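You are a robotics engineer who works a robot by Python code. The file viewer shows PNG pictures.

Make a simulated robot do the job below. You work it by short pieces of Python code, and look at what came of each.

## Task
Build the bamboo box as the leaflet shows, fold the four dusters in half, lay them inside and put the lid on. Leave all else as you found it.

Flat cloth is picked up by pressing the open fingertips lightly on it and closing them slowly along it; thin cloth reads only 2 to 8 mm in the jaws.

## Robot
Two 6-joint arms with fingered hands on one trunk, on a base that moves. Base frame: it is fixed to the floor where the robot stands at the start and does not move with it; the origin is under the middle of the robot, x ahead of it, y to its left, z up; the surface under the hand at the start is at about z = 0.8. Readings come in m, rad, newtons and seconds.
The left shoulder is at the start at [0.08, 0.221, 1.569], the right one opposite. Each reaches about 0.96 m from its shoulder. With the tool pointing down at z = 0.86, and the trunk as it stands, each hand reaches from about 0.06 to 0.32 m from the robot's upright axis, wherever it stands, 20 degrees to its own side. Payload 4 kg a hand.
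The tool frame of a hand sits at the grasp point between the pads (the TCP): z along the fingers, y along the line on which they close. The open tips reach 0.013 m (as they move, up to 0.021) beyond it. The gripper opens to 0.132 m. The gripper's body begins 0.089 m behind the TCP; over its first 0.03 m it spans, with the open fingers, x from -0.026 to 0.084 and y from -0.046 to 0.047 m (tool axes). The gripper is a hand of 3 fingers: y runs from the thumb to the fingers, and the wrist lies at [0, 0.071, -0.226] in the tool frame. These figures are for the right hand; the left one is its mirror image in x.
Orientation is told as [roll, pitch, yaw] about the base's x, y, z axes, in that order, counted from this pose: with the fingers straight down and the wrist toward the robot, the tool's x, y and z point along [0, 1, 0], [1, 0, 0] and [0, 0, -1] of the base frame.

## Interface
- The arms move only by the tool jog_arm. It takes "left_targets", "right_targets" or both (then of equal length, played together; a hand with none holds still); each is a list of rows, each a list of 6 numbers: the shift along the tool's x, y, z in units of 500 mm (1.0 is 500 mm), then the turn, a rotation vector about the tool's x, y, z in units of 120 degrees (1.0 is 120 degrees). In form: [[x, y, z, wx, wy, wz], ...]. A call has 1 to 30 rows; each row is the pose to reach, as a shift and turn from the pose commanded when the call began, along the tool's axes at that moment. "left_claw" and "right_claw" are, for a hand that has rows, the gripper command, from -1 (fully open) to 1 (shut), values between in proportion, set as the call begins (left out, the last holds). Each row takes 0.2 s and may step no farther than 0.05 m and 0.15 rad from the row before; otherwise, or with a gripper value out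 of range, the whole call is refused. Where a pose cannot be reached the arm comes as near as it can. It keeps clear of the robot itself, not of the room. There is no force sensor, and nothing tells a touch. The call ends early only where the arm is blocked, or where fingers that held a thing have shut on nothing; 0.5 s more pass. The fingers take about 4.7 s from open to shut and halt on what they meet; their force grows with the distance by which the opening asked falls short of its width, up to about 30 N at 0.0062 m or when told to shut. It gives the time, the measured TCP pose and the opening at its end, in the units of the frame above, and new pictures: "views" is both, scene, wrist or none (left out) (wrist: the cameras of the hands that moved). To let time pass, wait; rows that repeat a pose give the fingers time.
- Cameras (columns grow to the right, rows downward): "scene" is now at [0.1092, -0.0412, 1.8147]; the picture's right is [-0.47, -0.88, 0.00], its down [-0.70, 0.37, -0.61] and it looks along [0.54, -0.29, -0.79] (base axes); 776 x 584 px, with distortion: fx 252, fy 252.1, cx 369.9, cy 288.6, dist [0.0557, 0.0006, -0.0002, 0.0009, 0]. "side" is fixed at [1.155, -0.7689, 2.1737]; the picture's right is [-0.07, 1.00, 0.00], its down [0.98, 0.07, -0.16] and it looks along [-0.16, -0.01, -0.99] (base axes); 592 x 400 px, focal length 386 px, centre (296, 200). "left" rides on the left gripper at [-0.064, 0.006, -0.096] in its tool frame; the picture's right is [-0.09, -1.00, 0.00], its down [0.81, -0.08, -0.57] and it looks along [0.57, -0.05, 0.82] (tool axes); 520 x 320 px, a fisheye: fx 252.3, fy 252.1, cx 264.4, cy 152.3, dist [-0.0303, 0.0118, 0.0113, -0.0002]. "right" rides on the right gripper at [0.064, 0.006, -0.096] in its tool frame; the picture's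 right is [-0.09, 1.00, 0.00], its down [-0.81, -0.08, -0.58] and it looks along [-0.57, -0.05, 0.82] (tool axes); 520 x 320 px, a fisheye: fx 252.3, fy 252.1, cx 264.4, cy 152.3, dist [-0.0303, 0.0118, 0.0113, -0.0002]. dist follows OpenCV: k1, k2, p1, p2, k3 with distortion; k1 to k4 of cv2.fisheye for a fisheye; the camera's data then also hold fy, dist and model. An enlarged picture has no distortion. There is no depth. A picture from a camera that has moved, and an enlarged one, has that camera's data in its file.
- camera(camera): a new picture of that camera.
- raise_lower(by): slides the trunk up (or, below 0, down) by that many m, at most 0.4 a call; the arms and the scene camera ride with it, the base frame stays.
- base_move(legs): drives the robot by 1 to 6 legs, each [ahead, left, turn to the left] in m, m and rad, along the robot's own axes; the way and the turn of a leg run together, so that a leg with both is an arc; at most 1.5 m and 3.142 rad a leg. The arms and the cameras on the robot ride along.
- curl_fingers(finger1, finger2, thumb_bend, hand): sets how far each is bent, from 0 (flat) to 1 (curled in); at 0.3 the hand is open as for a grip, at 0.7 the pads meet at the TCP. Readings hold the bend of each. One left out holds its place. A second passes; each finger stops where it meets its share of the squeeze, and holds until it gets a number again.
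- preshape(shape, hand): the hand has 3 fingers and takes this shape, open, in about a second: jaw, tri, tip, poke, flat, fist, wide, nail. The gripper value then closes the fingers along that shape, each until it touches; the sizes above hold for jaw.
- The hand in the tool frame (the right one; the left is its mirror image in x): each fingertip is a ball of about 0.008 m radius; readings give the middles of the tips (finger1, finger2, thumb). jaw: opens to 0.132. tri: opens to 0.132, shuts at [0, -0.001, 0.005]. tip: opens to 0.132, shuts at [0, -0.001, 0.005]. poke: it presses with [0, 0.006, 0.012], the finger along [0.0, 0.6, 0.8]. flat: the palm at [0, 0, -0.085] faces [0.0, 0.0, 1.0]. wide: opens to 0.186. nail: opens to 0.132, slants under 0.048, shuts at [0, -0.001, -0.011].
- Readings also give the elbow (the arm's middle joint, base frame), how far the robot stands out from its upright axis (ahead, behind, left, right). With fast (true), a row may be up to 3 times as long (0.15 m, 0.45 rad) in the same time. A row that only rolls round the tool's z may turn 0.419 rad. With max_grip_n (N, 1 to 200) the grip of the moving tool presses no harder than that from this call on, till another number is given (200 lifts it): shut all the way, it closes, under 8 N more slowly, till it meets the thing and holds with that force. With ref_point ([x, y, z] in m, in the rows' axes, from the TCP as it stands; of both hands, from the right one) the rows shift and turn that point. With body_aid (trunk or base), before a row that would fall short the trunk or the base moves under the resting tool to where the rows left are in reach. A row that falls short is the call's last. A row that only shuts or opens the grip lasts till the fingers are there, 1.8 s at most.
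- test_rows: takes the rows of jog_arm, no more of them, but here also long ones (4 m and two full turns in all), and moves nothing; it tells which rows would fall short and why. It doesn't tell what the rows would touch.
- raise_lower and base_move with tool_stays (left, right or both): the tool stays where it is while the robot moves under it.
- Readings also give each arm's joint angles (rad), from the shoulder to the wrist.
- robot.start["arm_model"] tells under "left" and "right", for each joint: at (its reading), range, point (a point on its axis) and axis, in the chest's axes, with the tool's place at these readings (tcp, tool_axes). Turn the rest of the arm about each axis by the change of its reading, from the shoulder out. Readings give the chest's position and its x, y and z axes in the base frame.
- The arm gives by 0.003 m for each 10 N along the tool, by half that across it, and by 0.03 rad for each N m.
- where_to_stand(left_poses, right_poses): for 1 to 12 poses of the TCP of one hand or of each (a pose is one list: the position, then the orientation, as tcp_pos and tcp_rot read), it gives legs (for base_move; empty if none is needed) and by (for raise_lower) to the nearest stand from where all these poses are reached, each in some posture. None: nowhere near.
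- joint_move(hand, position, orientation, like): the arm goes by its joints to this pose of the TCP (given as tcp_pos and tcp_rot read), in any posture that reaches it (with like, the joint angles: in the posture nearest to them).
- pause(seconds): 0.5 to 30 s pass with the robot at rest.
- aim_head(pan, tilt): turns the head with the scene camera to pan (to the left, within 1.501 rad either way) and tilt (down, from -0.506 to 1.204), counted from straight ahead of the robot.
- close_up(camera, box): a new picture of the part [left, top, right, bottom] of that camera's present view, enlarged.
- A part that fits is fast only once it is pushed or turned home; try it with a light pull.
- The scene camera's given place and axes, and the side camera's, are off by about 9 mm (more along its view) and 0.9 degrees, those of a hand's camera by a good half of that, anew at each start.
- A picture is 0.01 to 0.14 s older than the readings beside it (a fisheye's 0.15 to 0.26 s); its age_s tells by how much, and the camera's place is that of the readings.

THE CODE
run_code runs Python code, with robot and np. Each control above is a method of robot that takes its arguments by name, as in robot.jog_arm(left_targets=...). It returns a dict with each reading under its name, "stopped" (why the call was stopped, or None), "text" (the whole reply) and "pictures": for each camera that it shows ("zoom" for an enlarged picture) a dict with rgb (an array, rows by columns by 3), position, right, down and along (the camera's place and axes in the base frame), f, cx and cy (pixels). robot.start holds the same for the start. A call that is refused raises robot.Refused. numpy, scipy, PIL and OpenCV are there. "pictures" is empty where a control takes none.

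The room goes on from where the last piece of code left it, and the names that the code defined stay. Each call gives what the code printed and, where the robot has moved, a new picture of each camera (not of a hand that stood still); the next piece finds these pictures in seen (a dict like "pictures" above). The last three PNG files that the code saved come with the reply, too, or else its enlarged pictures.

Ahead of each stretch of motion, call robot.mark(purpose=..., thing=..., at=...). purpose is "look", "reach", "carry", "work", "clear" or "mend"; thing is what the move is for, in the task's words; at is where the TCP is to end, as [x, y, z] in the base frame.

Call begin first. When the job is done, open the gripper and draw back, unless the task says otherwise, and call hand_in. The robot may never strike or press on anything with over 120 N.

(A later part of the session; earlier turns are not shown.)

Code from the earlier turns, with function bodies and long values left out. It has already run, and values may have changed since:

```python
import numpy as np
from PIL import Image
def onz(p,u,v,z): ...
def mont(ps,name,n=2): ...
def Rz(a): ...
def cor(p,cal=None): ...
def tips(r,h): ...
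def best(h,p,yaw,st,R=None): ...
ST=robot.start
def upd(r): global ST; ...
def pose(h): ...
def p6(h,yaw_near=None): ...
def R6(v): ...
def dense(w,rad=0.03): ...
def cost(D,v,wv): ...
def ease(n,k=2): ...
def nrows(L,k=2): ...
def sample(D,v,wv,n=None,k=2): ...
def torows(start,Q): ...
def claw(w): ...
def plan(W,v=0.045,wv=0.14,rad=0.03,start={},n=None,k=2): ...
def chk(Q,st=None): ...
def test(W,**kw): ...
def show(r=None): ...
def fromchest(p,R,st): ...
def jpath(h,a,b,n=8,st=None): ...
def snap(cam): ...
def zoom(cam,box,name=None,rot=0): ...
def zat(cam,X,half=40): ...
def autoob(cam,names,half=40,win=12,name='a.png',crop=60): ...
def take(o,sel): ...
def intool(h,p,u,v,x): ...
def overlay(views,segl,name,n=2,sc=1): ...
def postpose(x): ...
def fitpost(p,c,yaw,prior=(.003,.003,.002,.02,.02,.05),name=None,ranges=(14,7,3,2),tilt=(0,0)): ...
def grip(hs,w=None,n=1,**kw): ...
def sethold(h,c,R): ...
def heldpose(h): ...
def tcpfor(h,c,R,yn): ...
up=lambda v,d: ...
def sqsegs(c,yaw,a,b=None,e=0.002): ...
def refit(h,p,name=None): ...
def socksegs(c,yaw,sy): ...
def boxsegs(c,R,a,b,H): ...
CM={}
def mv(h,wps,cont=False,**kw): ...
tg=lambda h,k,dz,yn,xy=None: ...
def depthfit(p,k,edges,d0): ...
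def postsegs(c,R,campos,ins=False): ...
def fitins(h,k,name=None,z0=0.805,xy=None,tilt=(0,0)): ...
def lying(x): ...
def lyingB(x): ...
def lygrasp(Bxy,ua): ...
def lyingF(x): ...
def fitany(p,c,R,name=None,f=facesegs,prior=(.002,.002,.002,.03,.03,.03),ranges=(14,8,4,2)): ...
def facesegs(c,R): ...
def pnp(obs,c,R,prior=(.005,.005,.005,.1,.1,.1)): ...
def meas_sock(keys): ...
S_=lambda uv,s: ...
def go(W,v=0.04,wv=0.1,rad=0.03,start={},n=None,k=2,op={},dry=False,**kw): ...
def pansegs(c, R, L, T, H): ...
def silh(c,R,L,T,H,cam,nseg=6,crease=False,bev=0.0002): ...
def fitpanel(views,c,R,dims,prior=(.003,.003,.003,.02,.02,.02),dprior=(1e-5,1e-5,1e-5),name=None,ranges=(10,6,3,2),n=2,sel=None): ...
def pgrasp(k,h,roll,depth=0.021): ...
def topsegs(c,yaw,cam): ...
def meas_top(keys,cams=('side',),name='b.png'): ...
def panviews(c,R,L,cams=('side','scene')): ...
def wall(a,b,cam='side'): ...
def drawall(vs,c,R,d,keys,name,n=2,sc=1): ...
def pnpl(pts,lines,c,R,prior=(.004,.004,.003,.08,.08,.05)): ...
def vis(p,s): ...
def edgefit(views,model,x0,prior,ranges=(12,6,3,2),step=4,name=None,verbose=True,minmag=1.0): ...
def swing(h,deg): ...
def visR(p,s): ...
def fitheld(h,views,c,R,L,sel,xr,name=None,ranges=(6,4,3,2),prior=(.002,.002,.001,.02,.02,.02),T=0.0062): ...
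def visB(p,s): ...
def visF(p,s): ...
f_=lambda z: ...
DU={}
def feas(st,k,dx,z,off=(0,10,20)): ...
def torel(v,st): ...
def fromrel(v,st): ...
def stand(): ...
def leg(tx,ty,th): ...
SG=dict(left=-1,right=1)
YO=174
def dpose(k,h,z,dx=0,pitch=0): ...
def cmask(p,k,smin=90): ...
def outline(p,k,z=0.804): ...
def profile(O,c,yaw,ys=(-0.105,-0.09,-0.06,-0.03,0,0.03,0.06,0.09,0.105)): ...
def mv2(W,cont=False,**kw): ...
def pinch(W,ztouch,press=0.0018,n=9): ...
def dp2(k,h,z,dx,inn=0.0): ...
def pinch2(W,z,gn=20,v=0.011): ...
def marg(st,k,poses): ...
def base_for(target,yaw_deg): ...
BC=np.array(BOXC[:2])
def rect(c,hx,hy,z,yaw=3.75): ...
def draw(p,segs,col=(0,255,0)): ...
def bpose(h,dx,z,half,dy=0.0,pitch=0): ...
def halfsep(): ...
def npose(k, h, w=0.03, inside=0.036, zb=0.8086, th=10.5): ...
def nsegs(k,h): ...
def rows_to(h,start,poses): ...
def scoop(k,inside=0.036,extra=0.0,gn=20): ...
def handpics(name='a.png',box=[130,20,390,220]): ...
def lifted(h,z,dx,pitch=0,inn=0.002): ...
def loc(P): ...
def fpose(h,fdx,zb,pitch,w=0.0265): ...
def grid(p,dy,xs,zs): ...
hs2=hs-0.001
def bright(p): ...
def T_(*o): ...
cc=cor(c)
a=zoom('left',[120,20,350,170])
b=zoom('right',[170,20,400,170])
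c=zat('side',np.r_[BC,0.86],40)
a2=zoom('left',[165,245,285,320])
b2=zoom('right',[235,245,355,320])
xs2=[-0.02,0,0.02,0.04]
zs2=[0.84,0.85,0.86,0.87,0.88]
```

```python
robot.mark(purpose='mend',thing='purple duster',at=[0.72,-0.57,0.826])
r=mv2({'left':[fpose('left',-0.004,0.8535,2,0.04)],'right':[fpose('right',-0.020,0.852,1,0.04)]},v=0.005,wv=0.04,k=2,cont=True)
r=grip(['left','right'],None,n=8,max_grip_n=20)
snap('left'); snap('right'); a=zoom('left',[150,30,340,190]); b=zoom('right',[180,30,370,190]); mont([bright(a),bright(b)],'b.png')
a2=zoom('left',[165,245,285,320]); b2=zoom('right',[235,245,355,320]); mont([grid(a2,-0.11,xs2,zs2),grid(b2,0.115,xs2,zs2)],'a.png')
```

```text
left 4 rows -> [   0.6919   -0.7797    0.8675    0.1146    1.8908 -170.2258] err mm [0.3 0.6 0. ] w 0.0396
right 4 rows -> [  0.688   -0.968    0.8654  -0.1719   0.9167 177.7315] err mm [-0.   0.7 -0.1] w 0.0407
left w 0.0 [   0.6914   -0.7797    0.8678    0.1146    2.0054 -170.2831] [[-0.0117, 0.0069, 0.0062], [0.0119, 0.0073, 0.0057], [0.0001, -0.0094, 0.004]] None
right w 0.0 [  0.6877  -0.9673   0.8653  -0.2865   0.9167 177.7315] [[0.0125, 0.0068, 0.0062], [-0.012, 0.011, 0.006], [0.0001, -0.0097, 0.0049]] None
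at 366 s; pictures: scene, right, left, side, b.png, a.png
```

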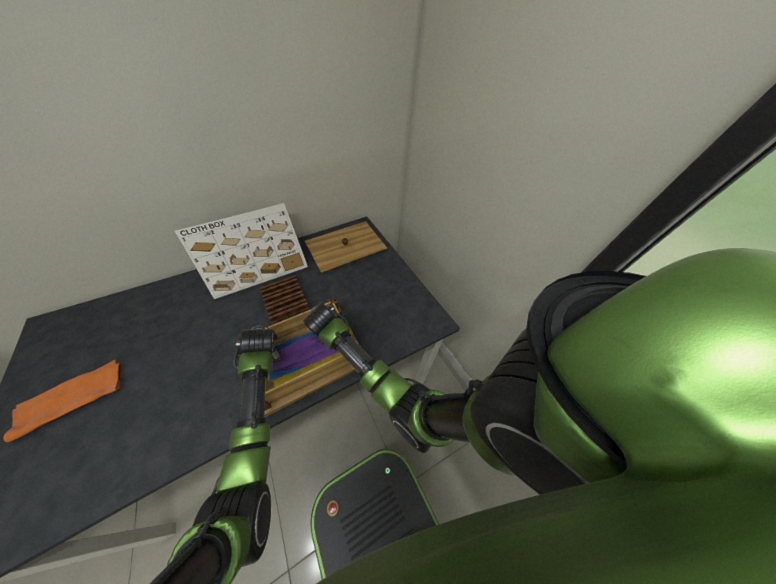

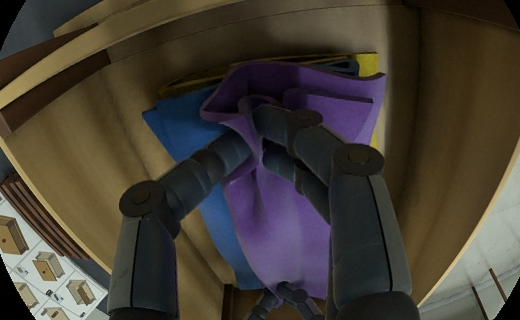

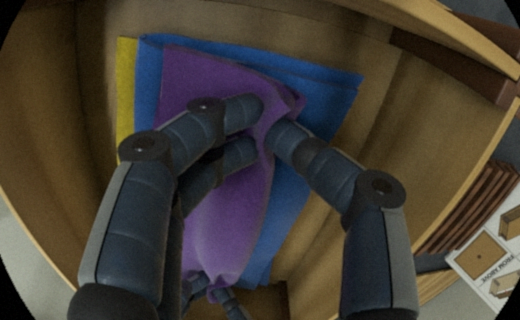

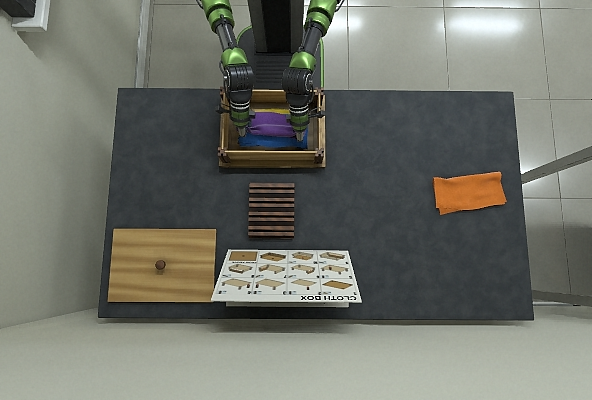

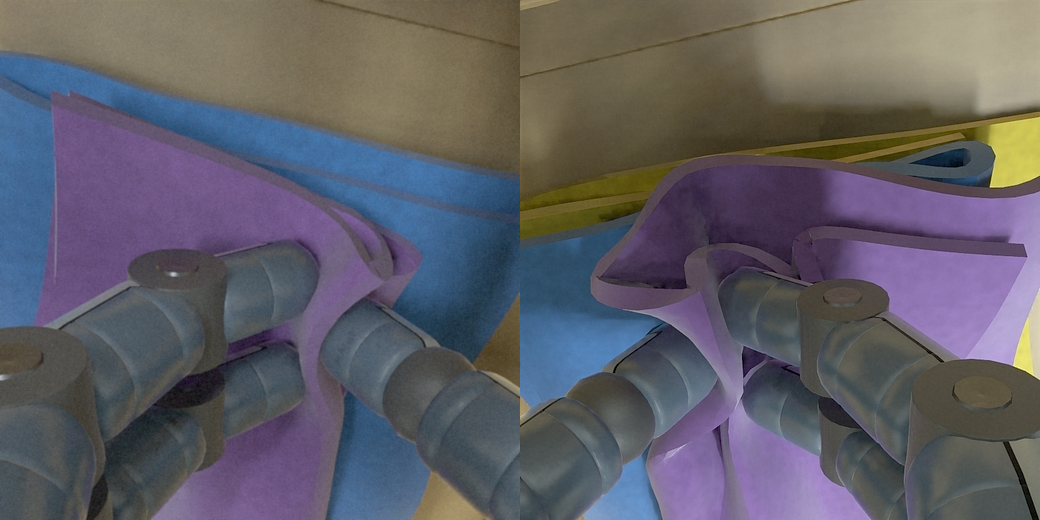

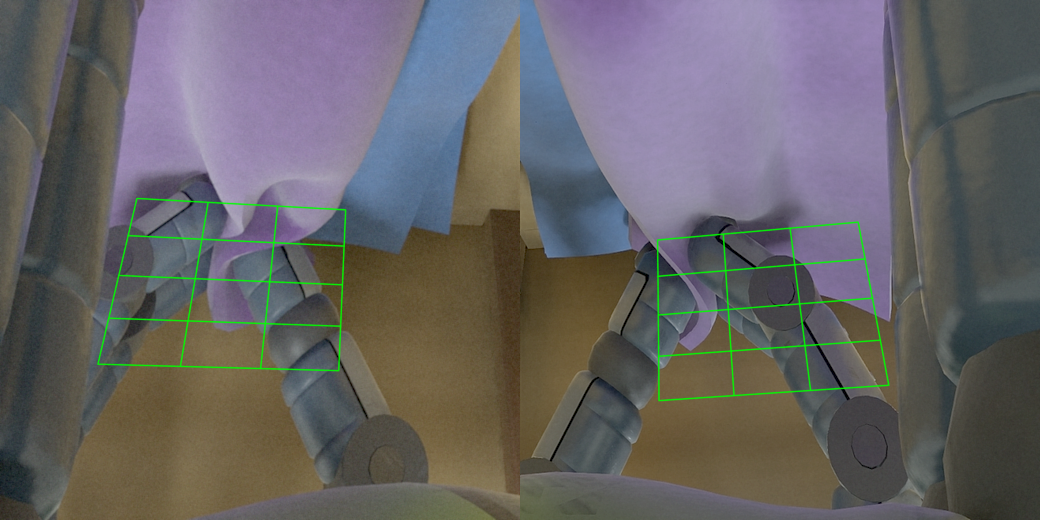

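```python
hs2=halfsep()-0.001
r=mv2({h:[bpose(h,0.005,0.93,hs2),bpose(h,0.0,1.105,hs2)] for h in SG},v=0.02,k=3,rad=0.02,cont=True)
snap('left'); snap('right'); a=zoom('left',[150,0,370,190]); b=zoom('right',[150,0,370,190]); mont([bright(a),bright(b)],'a.png')
snap('scene'); cs=zat('scene',np.r_[BC,1.02],50); Image.fromarray(bright(cs)['rgb']).save('b.png')
snap('side'); c=zat('side',np.r_[BC,0.98],40); Image.fromarray(c['rgb']).resize((1184,800),Image.BICUBIC).save('c.png')
```

```text
left 15 rows -> [   0.6681   -0.7822    1.1044    0.1146    0.     -170.2258] err mm [-0.2  0.7 -0.6] w 0.0
right 15 rows -> [  0.6806  -0.9666   1.105   -0.1146  -0.1719 177.6742] err mm [0.2 1.5 0. ] w 0.0
at 370 s; pictures: scene, right, left, side, a.png, b.png, c.png
```

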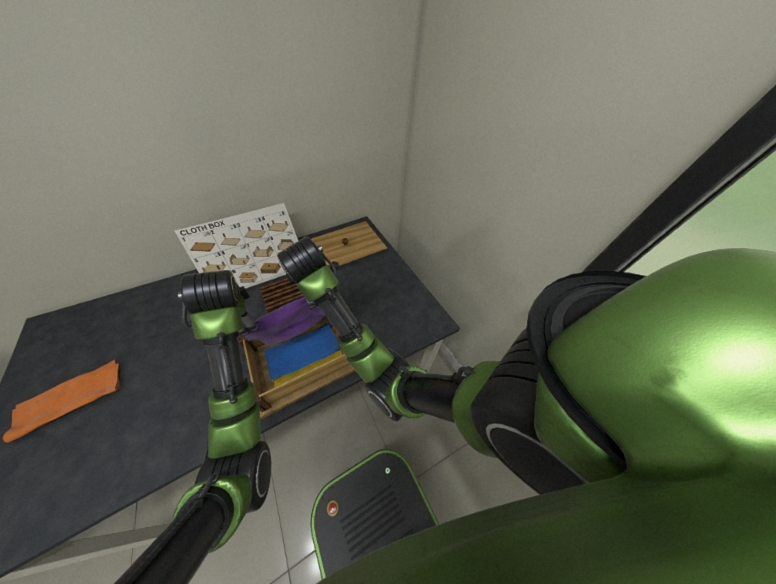

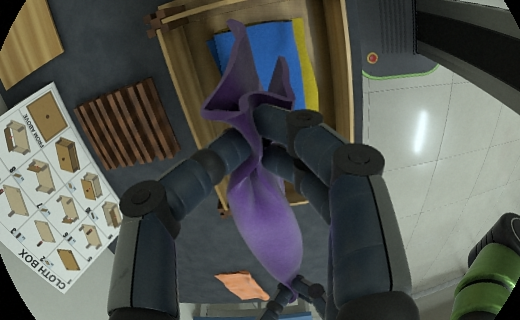

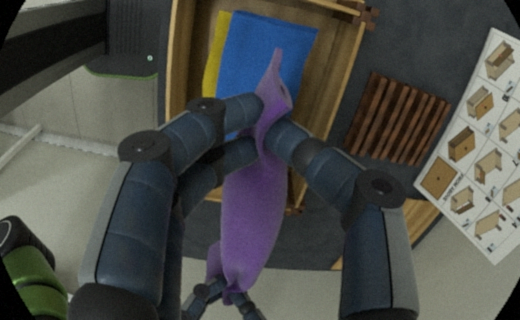

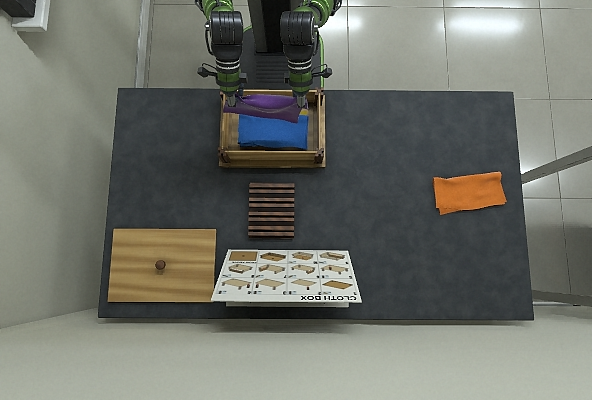

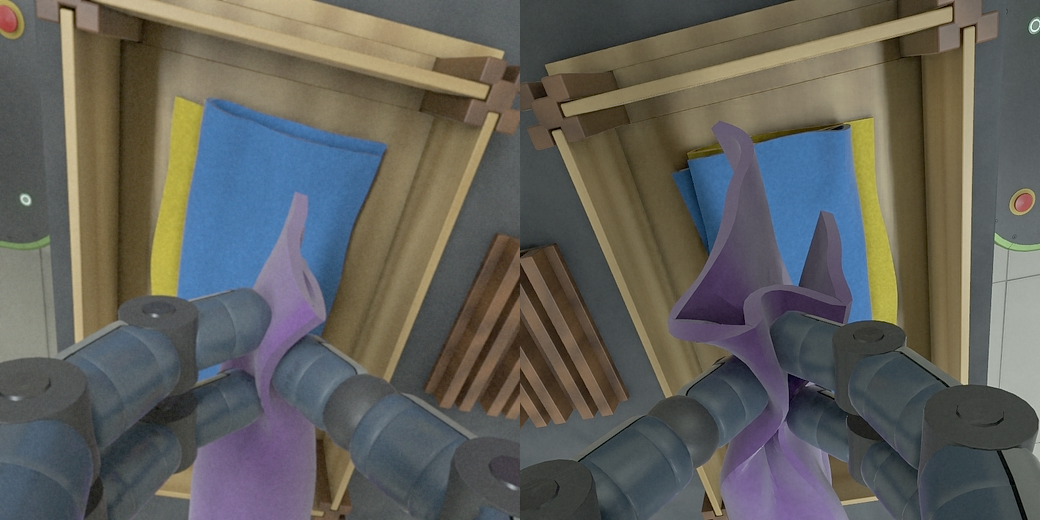

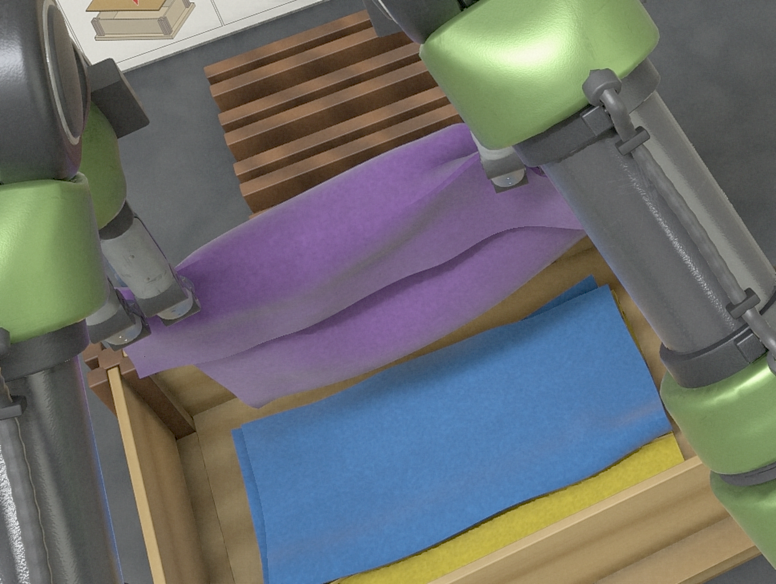

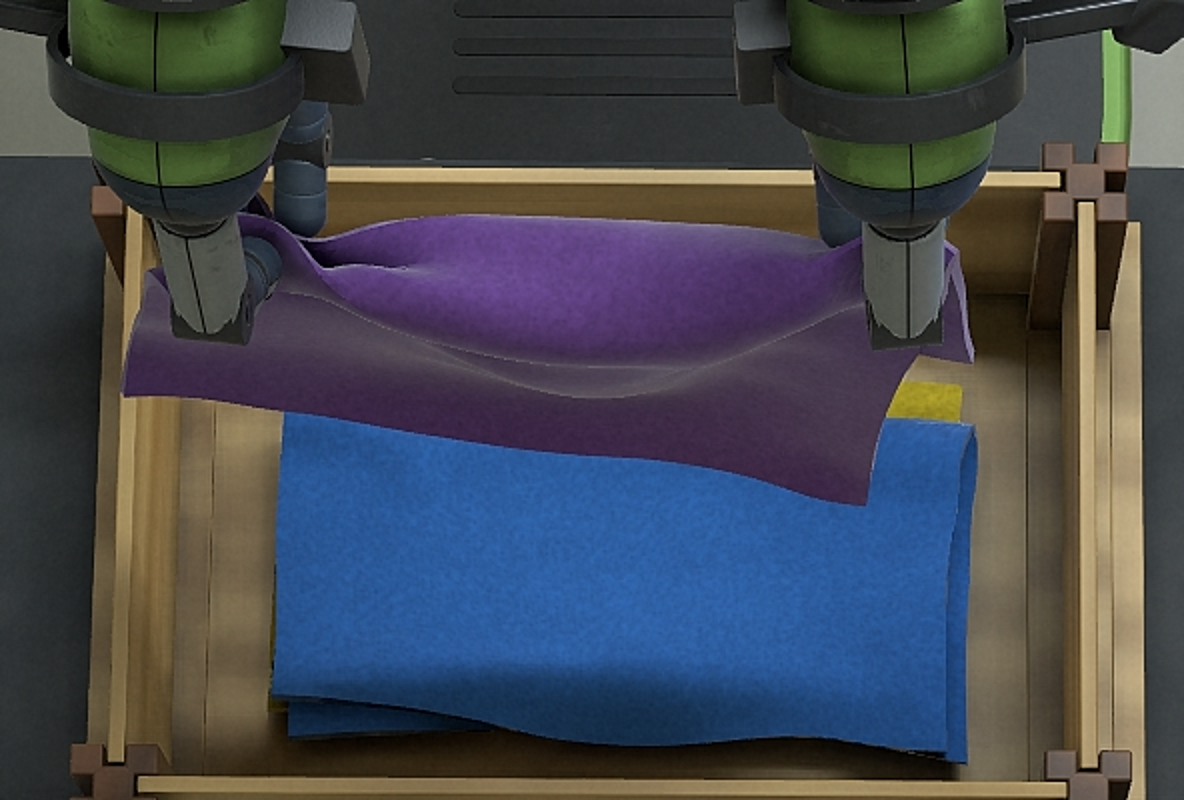

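```python
ca,cb,cc,cS=cor(a),cor(b),cor(c),cor(cs)
print('long L',T_((cS,258,407),(cc,433,252.5))); print('long R',T_((cb,200,122),(cc,62,197.5)))
print('short L',T_((ca,300,195),(cS,140,376),(cc,486,180)))
print([loc(onz(cb,306,212,z)) for z in (1.02,1.035,1.05)])
```

```text
long L (array([0.0195, 0.0893, 0.9361]), array([0., 0.]))
long R (array([ 0.0097, -0.1483,  1.0024]), array([0.6, 0.6]))
short L (array([0.0064, 0.1212, 1.0278]), array([1.1, 0.8, 0.4]))
[array([-0.0226, -0.1143,  1.02  ]), array([-0.0221, -0.118 ,  1.035 ]), array([-0.0216, -0.1217,  1.05  ])]
at 370 s; pictures: none, as the robot has not moved
```

```python
DU['t']=dict(c=np.array([0.0,-0.47]),yaw=2.0)
def tpose(h,x,z,half,yc=-0.47,yaw=2.0,pitch=0):
    ay=Rz(np.radians(yaw))[:2,1]; return np.r_[np.array([x,yc])-SG[h]*half*ay,z,0,pitch,yaw+SG[h]*YO]
r=upd(robot.base_move(legs=[leg(0.27,-0.492,0.04)])); print(r['stopped'],stand())
hs2=halfsep()
path=[(0.92,0.995),(0.905,0.96),(0.825,0.877),(0.765,0.828)]
r=mv2({h:[tpose(h,x,z,hs2) for x,z in path] for h in SG},v=0.018,k=3,rad=0.02)
snap('left'); snap('right'); a=zoom('left',[130,0,470,220]); b=zoom('right',[50,0,390,220]); mont([bright(a),bright(b)],'a.png')
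snap('side'); c=zat('side',np.r_[0.83,-0.47,0.81],40); Image.fromarray(c['rgb']).resize((1184,800),Image.BICUBIC).save('c.png')
```

```text
None (0.2679, -0.4915, np.float64(0.0414136013425756), 1.4502)
left 24 rows -> [   0.7614   -0.3784    0.8285    0.        0.     -171.7727] err mm [-0.4 -0.9  0.5] w 0.0
right 24 rows -> [  0.7684  -0.5629   0.8292  -0.1146  -0.1146 176.1845] err mm [ 0.2 -0.4  1.2] w 0.0
at 379 s; pictures: scene, right, left, side, a.png, c.png
```

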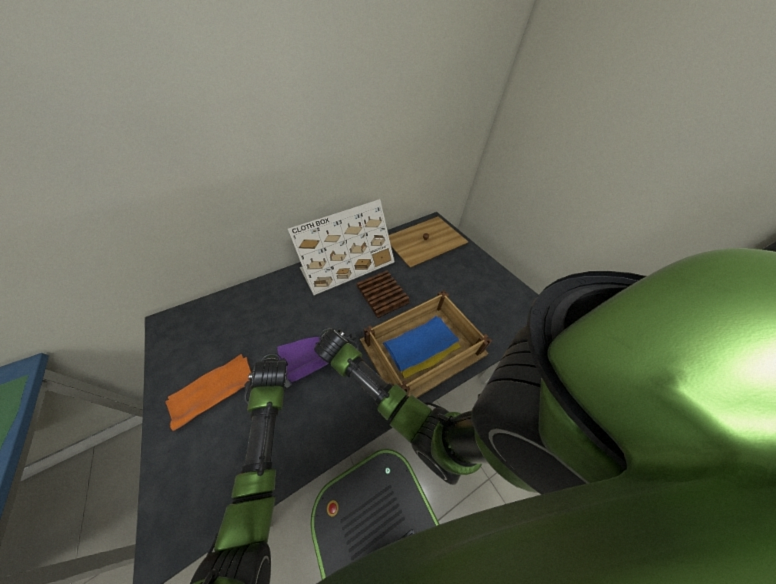

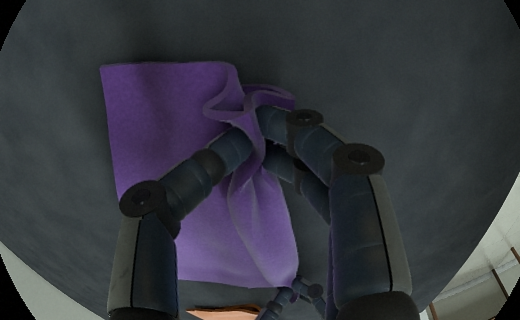

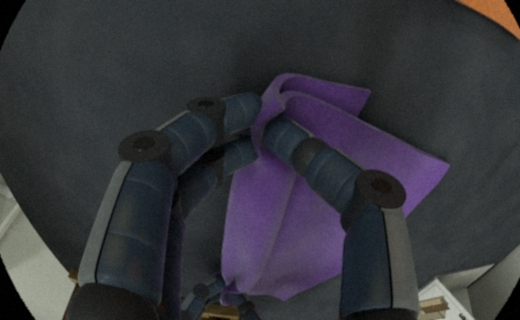

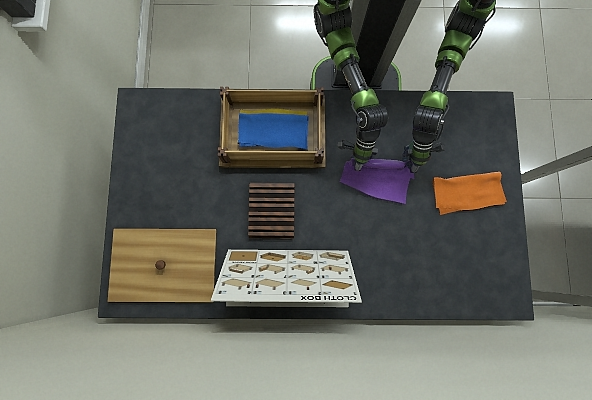

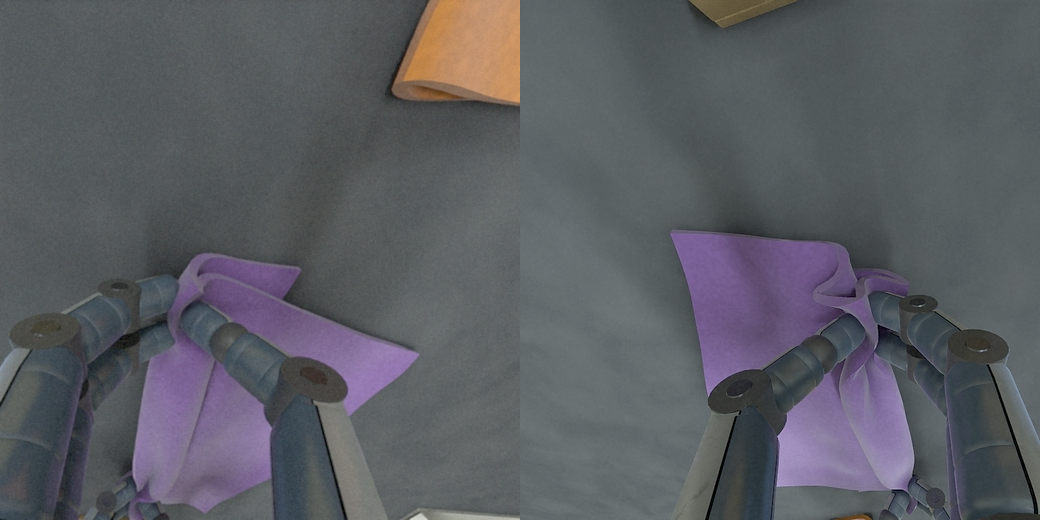

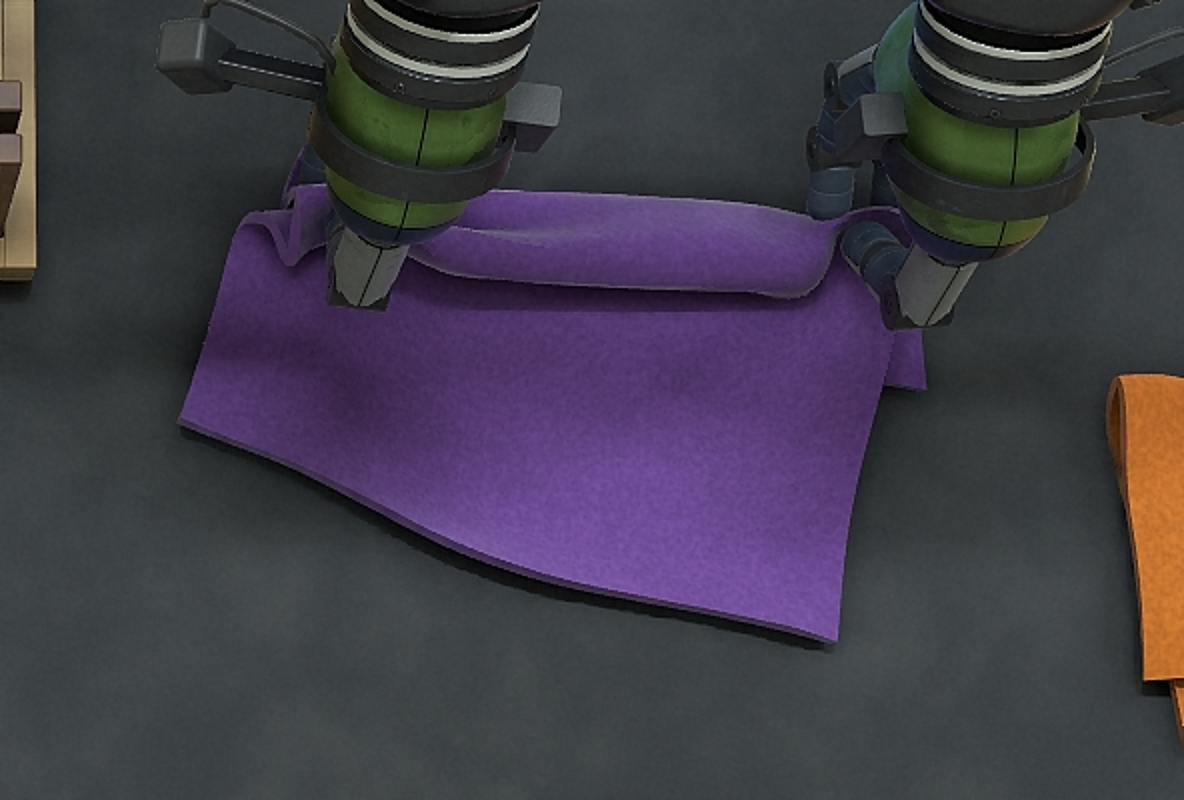

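```python
r=grip(['left','right'],0.035)
r=mv2({'left':[tpose('left',0.765,0.87,hs2),np.r_[0.88,-0.405,0.872,0,0,-12-YO]],'right':[tpose('right',0.765,0.87,hs2),np.r_[0.83,-0.585,0.872,0,0,-12+YO]]},v=0.025,wv=0.08,k=2,rad=0.02,dry=True)
```

```text
left w 0.0359 [   0.7614   -0.3784    0.8281    0.        0.     -171.7727] [[-0.0125, 0.0269, 0.0047], [0.0108, 0.0264, 0.0056], [-0.0002, -0.0269, 0.0044]] None
right w 0.0356 [  0.7677  -0.5634   0.8283  -0.1146  -0.2292 176.1845] [[0.0127, 0.0257, 0.0041], [-0.0123, 0.0253, 0.0051], [-0.0001, -0.0266, 0.0035]] None
left 9 margins 0.41 0.39 0.34 0.28 0.22 0.17 0.11 0.07 0.05 q [-0.31  0.28  0.    1.39 -0.12 -0.98 -2.95]
right 9 margins 0.44 0.43 0.42 0.44 0.48 0.51 0.55 0.57 0.58 q [-0.31  0.13  0.    1.59 -0.44 -1.18 -2.42]
every row is in reach
left fingertips at the last pose, as now bent (base frame): [[0.856, -0.39, 0.868], [0.853, -0.414, 0.868], [0.907, -0.408, 0.869]]
right fingertips at the last pose, as now bent (base frame): [[0.802, -0.588, 0.867], [0.809, -0.565, 0.867], [0.856, -0.593, 0.869]]
at 380 s; pictures: scene, right, left, side
```

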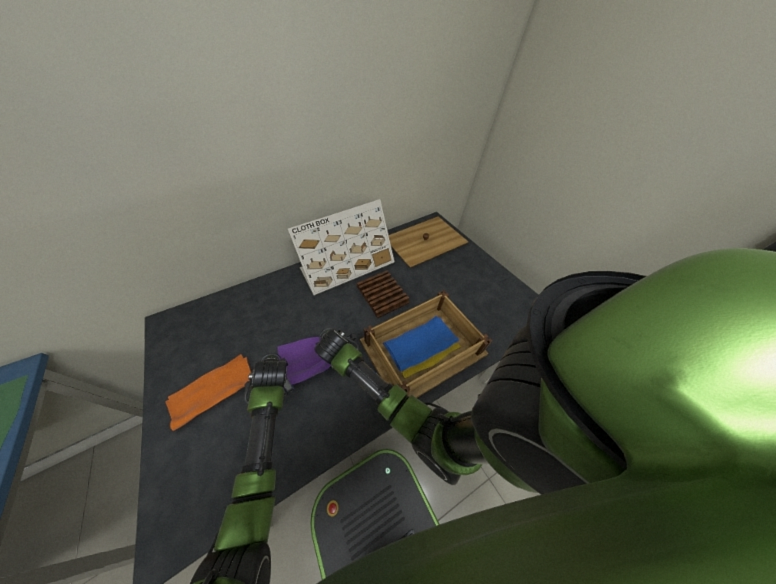

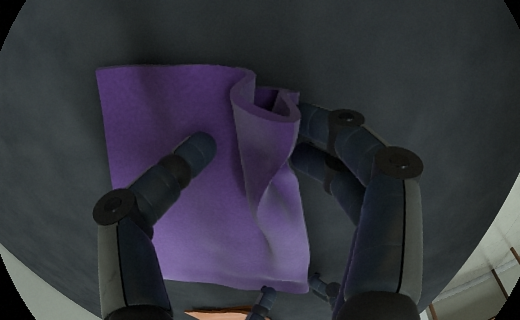

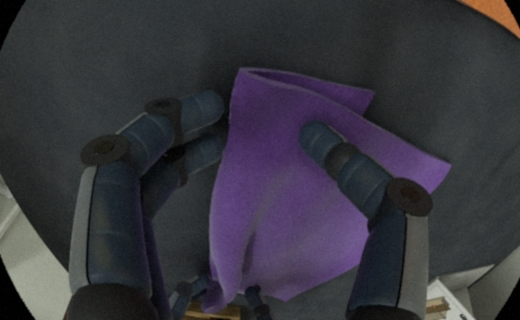

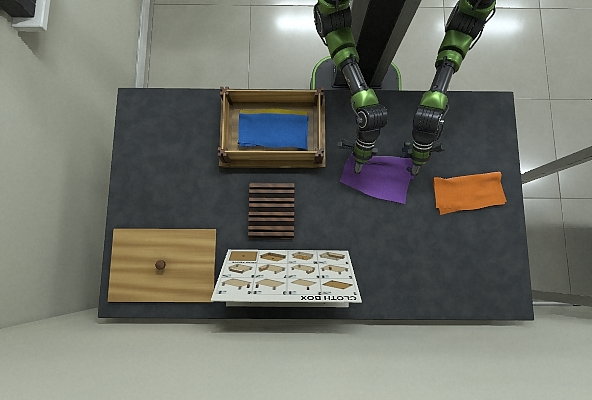

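```python
pl=snap('left'); pr=snap('right'); snap('side'); c=zat('side',np.r_[0.83,-0.47,0.81],40); Image.fromarray(c['rgb']).resize((1184,800),Image.BICUBIC).save('c.png')
CL=onz(cor(pl),451,165,0.804)[:2]; CR=onz(cor(pr),97,68,0.804)[:2]; print(CL,CR,np.linalg.norm(CL-CR))
print('short L corner',onz(cor(pl),375,91,0.804)); print('right side edge',onz(cor(pr),160,65,0.804),onz(cor(pr),230,68,0.804),'left side edge',onz(cor(pl),400,136,0.804))
O=outline(c,'p',0.804); 
for y in (-0.61,-0.59,-0.57,-0.55,-0.5,-0.45,-0.43,-0.41,-0.39): s=O[abs(O[:,1]-y)<0.002,0]; print(y,s.max().round(4))
b=zoom('right',[180,40,330,170]); Image.fromarray(bright(b)['rgb']).save('b.png')
```

```text
[ 0.9138 -0.3807] [ 0.8516 -0.6207] 0.24783696173389996
short L corner [ 0.8184 -0.3485  0.804 ]
right side edge [ 0.8111 -0.6103  0.804 ] [ 0.7748 -0.6001  0.804 ] left side edge [ 0.8495 -0.3705  0.804 ]
-0.61 0.8515
-0.59 0.8583
-0.57 0.8657
-0.55 0.8753
-0.5 0.8945
-0.45 0.9027
-0.43 0.905
-0.41 0.908
-0.39 0.9117
at 380 s; pictures: c.png, b.png
```

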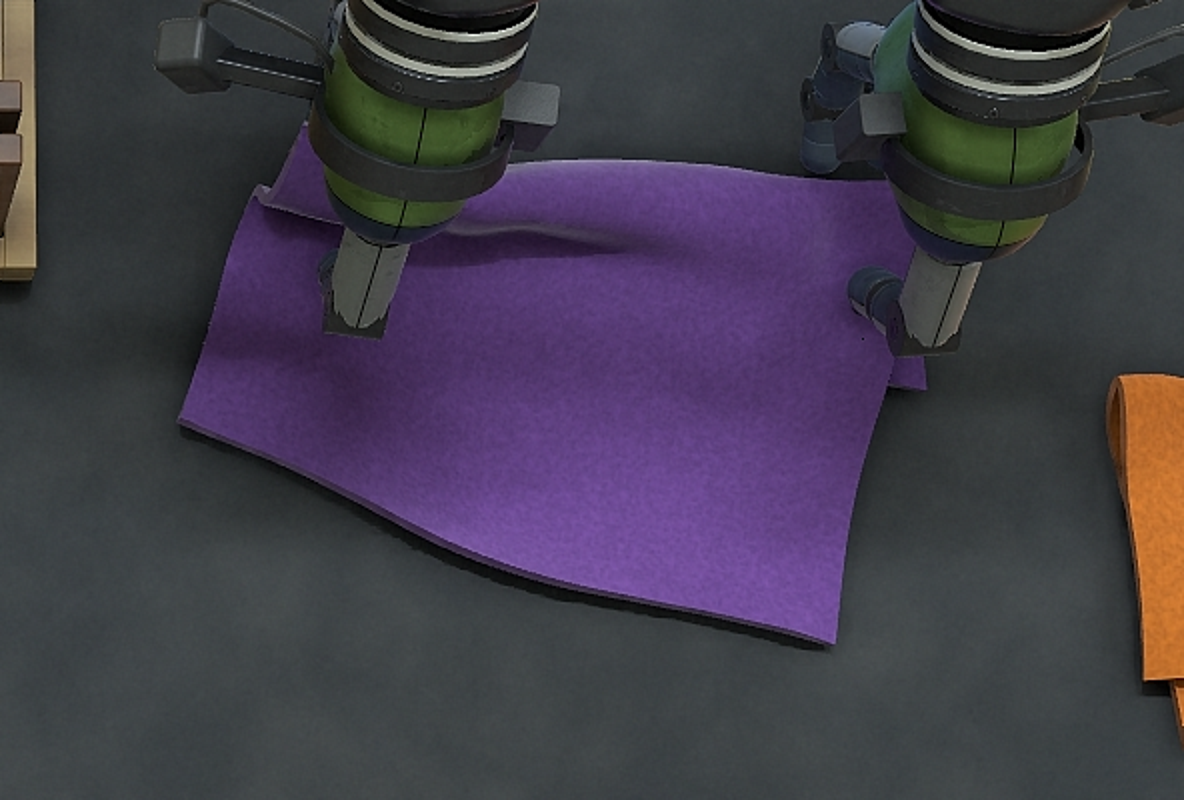

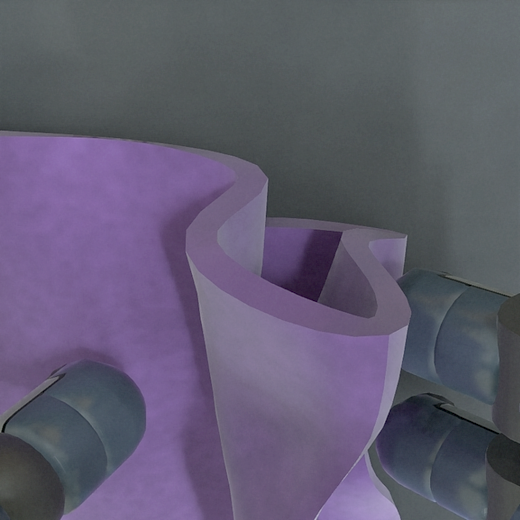

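```python
e=(CL-CR)/np.linalg.norm(CL-CR); n=np.array([e[1],-e[0]]); yE=np.degrees(np.arctan2(n[1],n[0])); print(yE)
EP={'left':np.r_[CL-0.030*e-0.034*n,0.8161,0,0,-178],'right':np.r_[CR+0.030*e-0.026*n,0.8161,0,0,yE+178]}
print(EP)
r=mv2({h:[tpose(h,0.765,0.872,hs2),up(EP[h],0.056),up(EP[h],0.04)] for h in SG},v=0.022,wv=0.08,k=2,rad=0.02,op=dict(left=0.04,right=0.028))
snap('left'); snap('right'); a=zoom('left',[110,0,400,200]); b=zoom('right',[140,0,430,200]); mont([bright(a),bright(b)],'a.png')
snap('side'); c=zat('side',np.r_[0.83,-0.47,0.81],40); Image.fromarray(c['rgb']).resize((1184,800),Image.BICUBIC).save('c.png')
```

```text
-14.534407866675762
{'left': array([   0.8734,   -0.4013,    0.8161,    0.    ,    0.    , -178.    ]), 'right': array([  0.834 ,  -0.5851,   0.8161,   0.    ,   0.    , 163.4656])}
left 10 rows -> [   0.8736   -0.4015    0.8567    0.       -0.1146 -178.0753] err mm [ 0.2 -0.2  0.6] w 0.0394
right 10 rows -> [  0.834   -0.5853   0.8564   0.       0.4011 163.293 ] err mm [ 0.  -0.2  0.3] w 0.0295
at 383 s; pictures: scene, right, left, side, a.png, c.png
```

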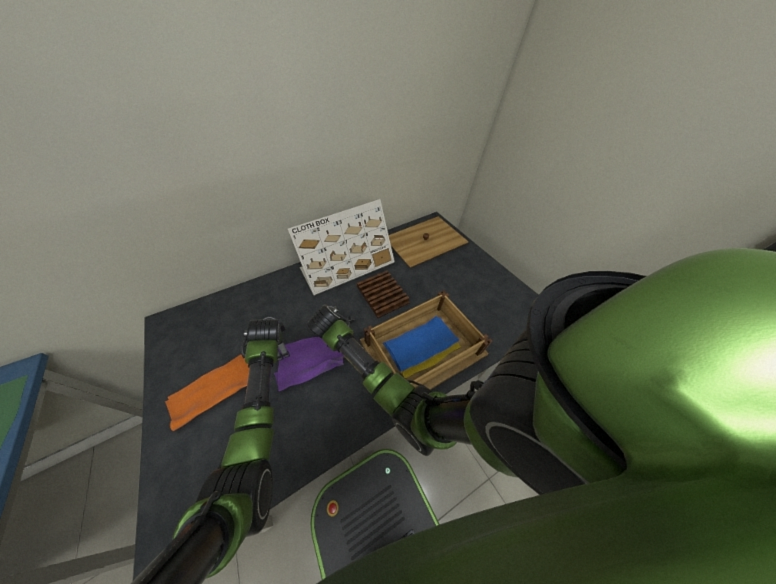

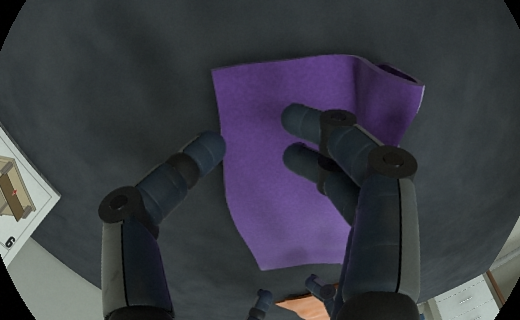

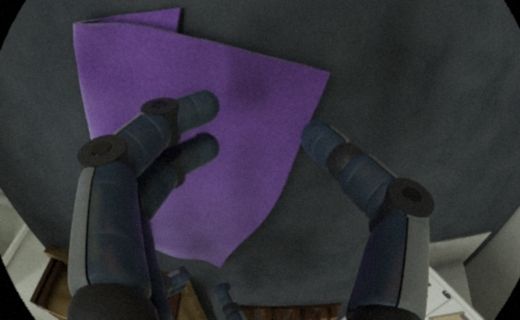

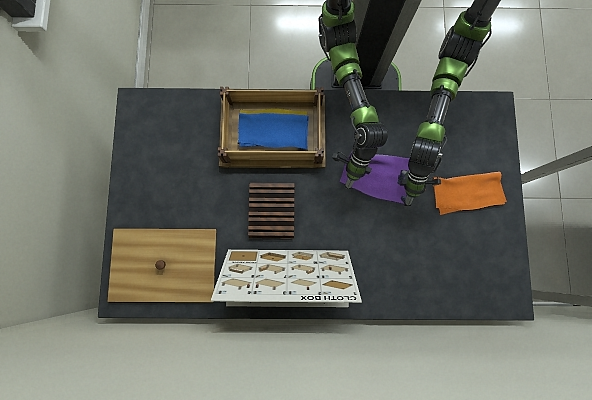

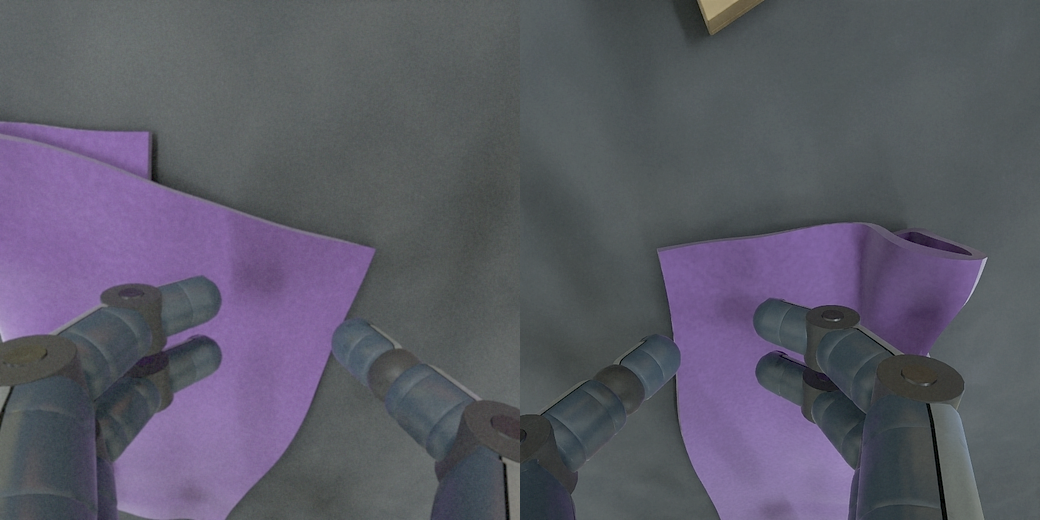

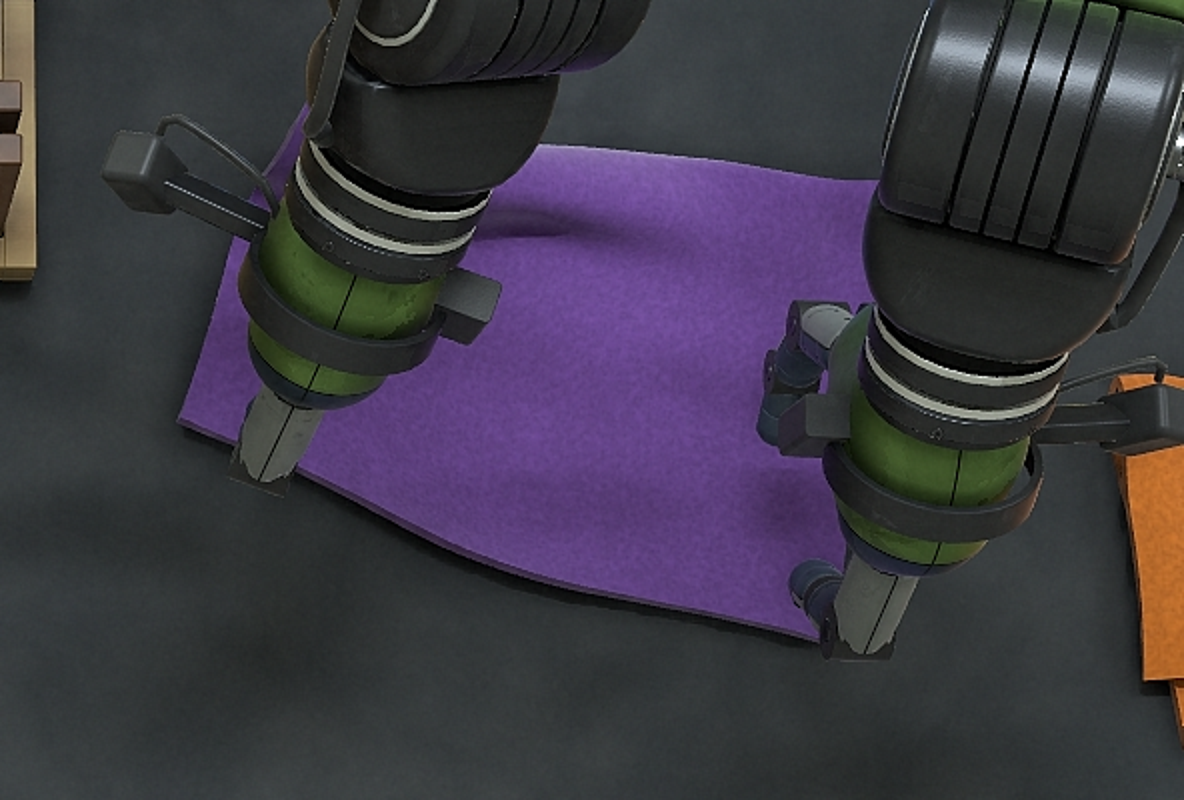

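```python
EP['right'][:2]-=0.006*n
r=mv2({h:[up(EP[h],0.014),EP[h]] for h in SG},v=0.011,k=3,op=dict(left=0.04,right=0.038),cont=True)
for h in SG: print(tips(ST,h))
r=grip(['left','right'],None,n=8,max_grip_n=20)
a,b=handpics()
```

```text
left 7 rows -> [   0.8733   -0.4021    0.8176    0.       -0.1146 -178.0753] err mm [-0.1 -0.8  1.5] w 0.0398
right 7 rows -> [  0.8282  -0.5837   0.8186  -0.1146   0.2865 163.4076] err mm [ 0.1 -0.1  2.5] w 0.0387
[[ 0.8451 -0.3909  0.8124]
 [ 0.8461 -0.4155  0.8126]
 [ 0.9021 -0.4014  0.8129]]
[[ 0.7994 -0.5874  0.8138]
 [ 0.8056 -0.5648  0.8138]
 [ 0.8555 -0.5917  0.8141]]
left w 0.0059 [   0.8729   -0.4021    0.8175    0.       -0.1719 -178.0753] [[-0.0121, 0.0112, 0.0036], [0.0119, 0.0065, 0.0052], [0.0002, -0.0084, 0.0027]] None
right w 0.0015 [  0.8279  -0.5835   0.818   -0.1146   0.2865 163.4076] [[0.0125, 0.0157, 0.0028], [-0.0123, 0.0119, 0.0067], [-0.0001, -0.0028, 0.0033]] None
at 389 s; pictures: scene, right, left, side, a.png
```

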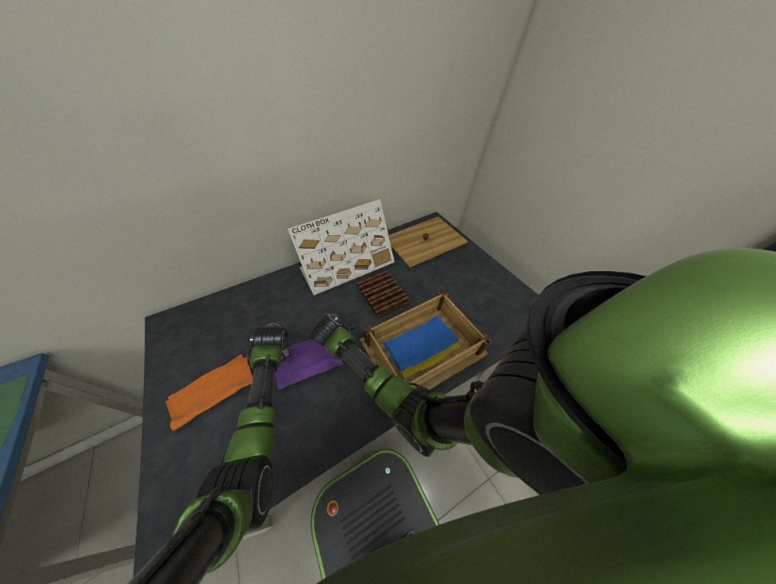

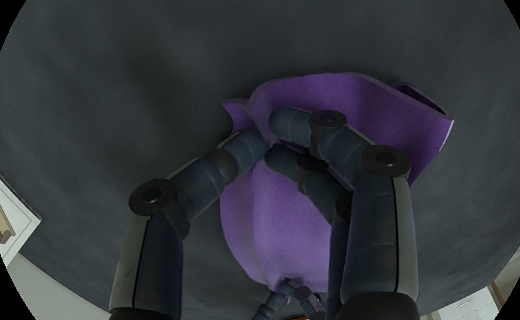

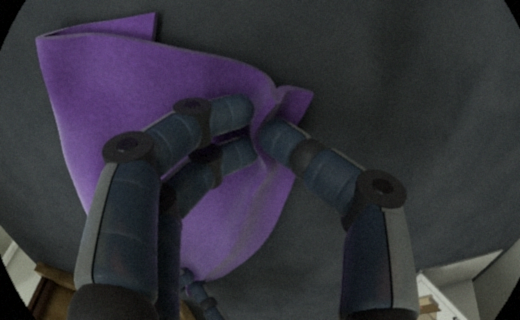

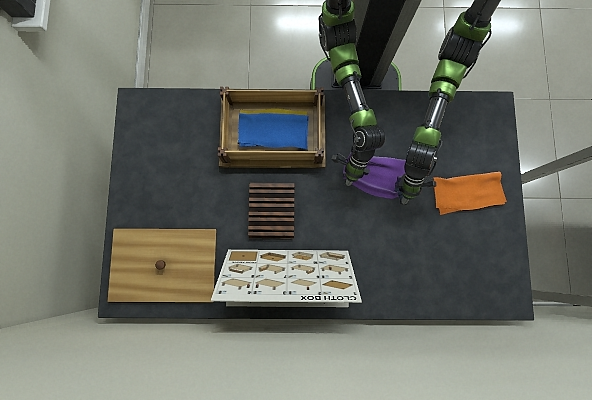

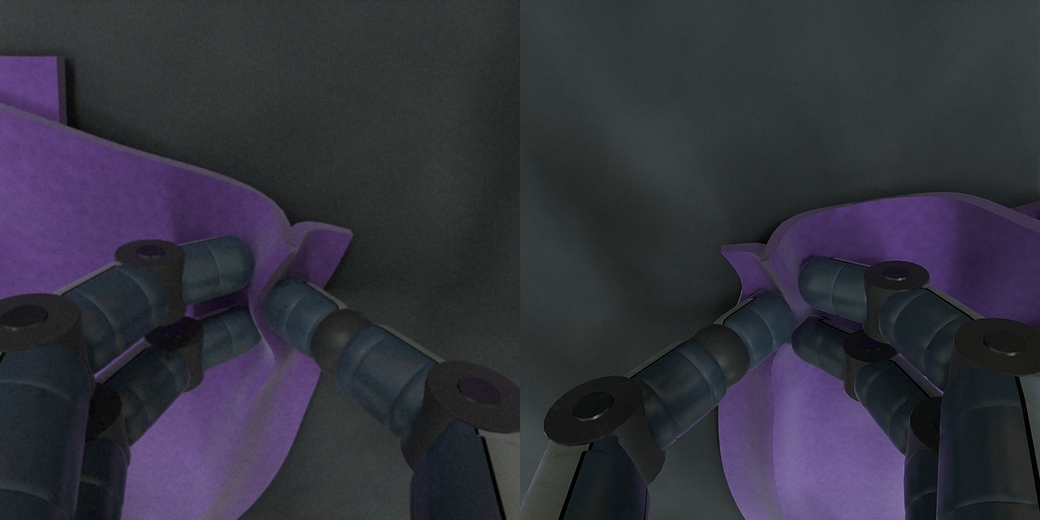

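```python
G={h:CM[h].copy() for h in SG}; gm=(G['left']+G['right'])[:2]/2; d=(G['left']-G['right'])[:2]; gy=np.degrees(np.arctan2(d[1],d[0]))-90; gh=np.linalg.norm(d)/2-0.001; print(gm,gy,gh)
def pair(h,x,y,z,yaw):
    ay=Rz(np.radians(yaw))[:2,1]; return np.r_[np.array([x,y])-SG[h]*gh*ay,z,0,0,G[h][5]+yaw-gy]
r=mv2({h:[pair(h,gm[0]-0.008,gm[1],0.86,gy)] for h in SG},v=0.012,k=3,cont=True)
a,b=handpics(box=[100,10,420,260])
```

```text
[ 0.8507 -0.4924] -13.924372291938042 0.09292380448190787
left 7 rows -> [   0.8648   -0.4028    0.8603    0.       -0.1146 -178.0753] err mm [-0.3 -0.6  0.3] w 0.0057
right 7 rows -> [  0.82    -0.5828   0.8596   0.       0.4011 163.293 ] err mm [-0.4 -0.2 -0.4] w 0.0013
at 390 s; pictures: scene, right, left, side, a.png
```

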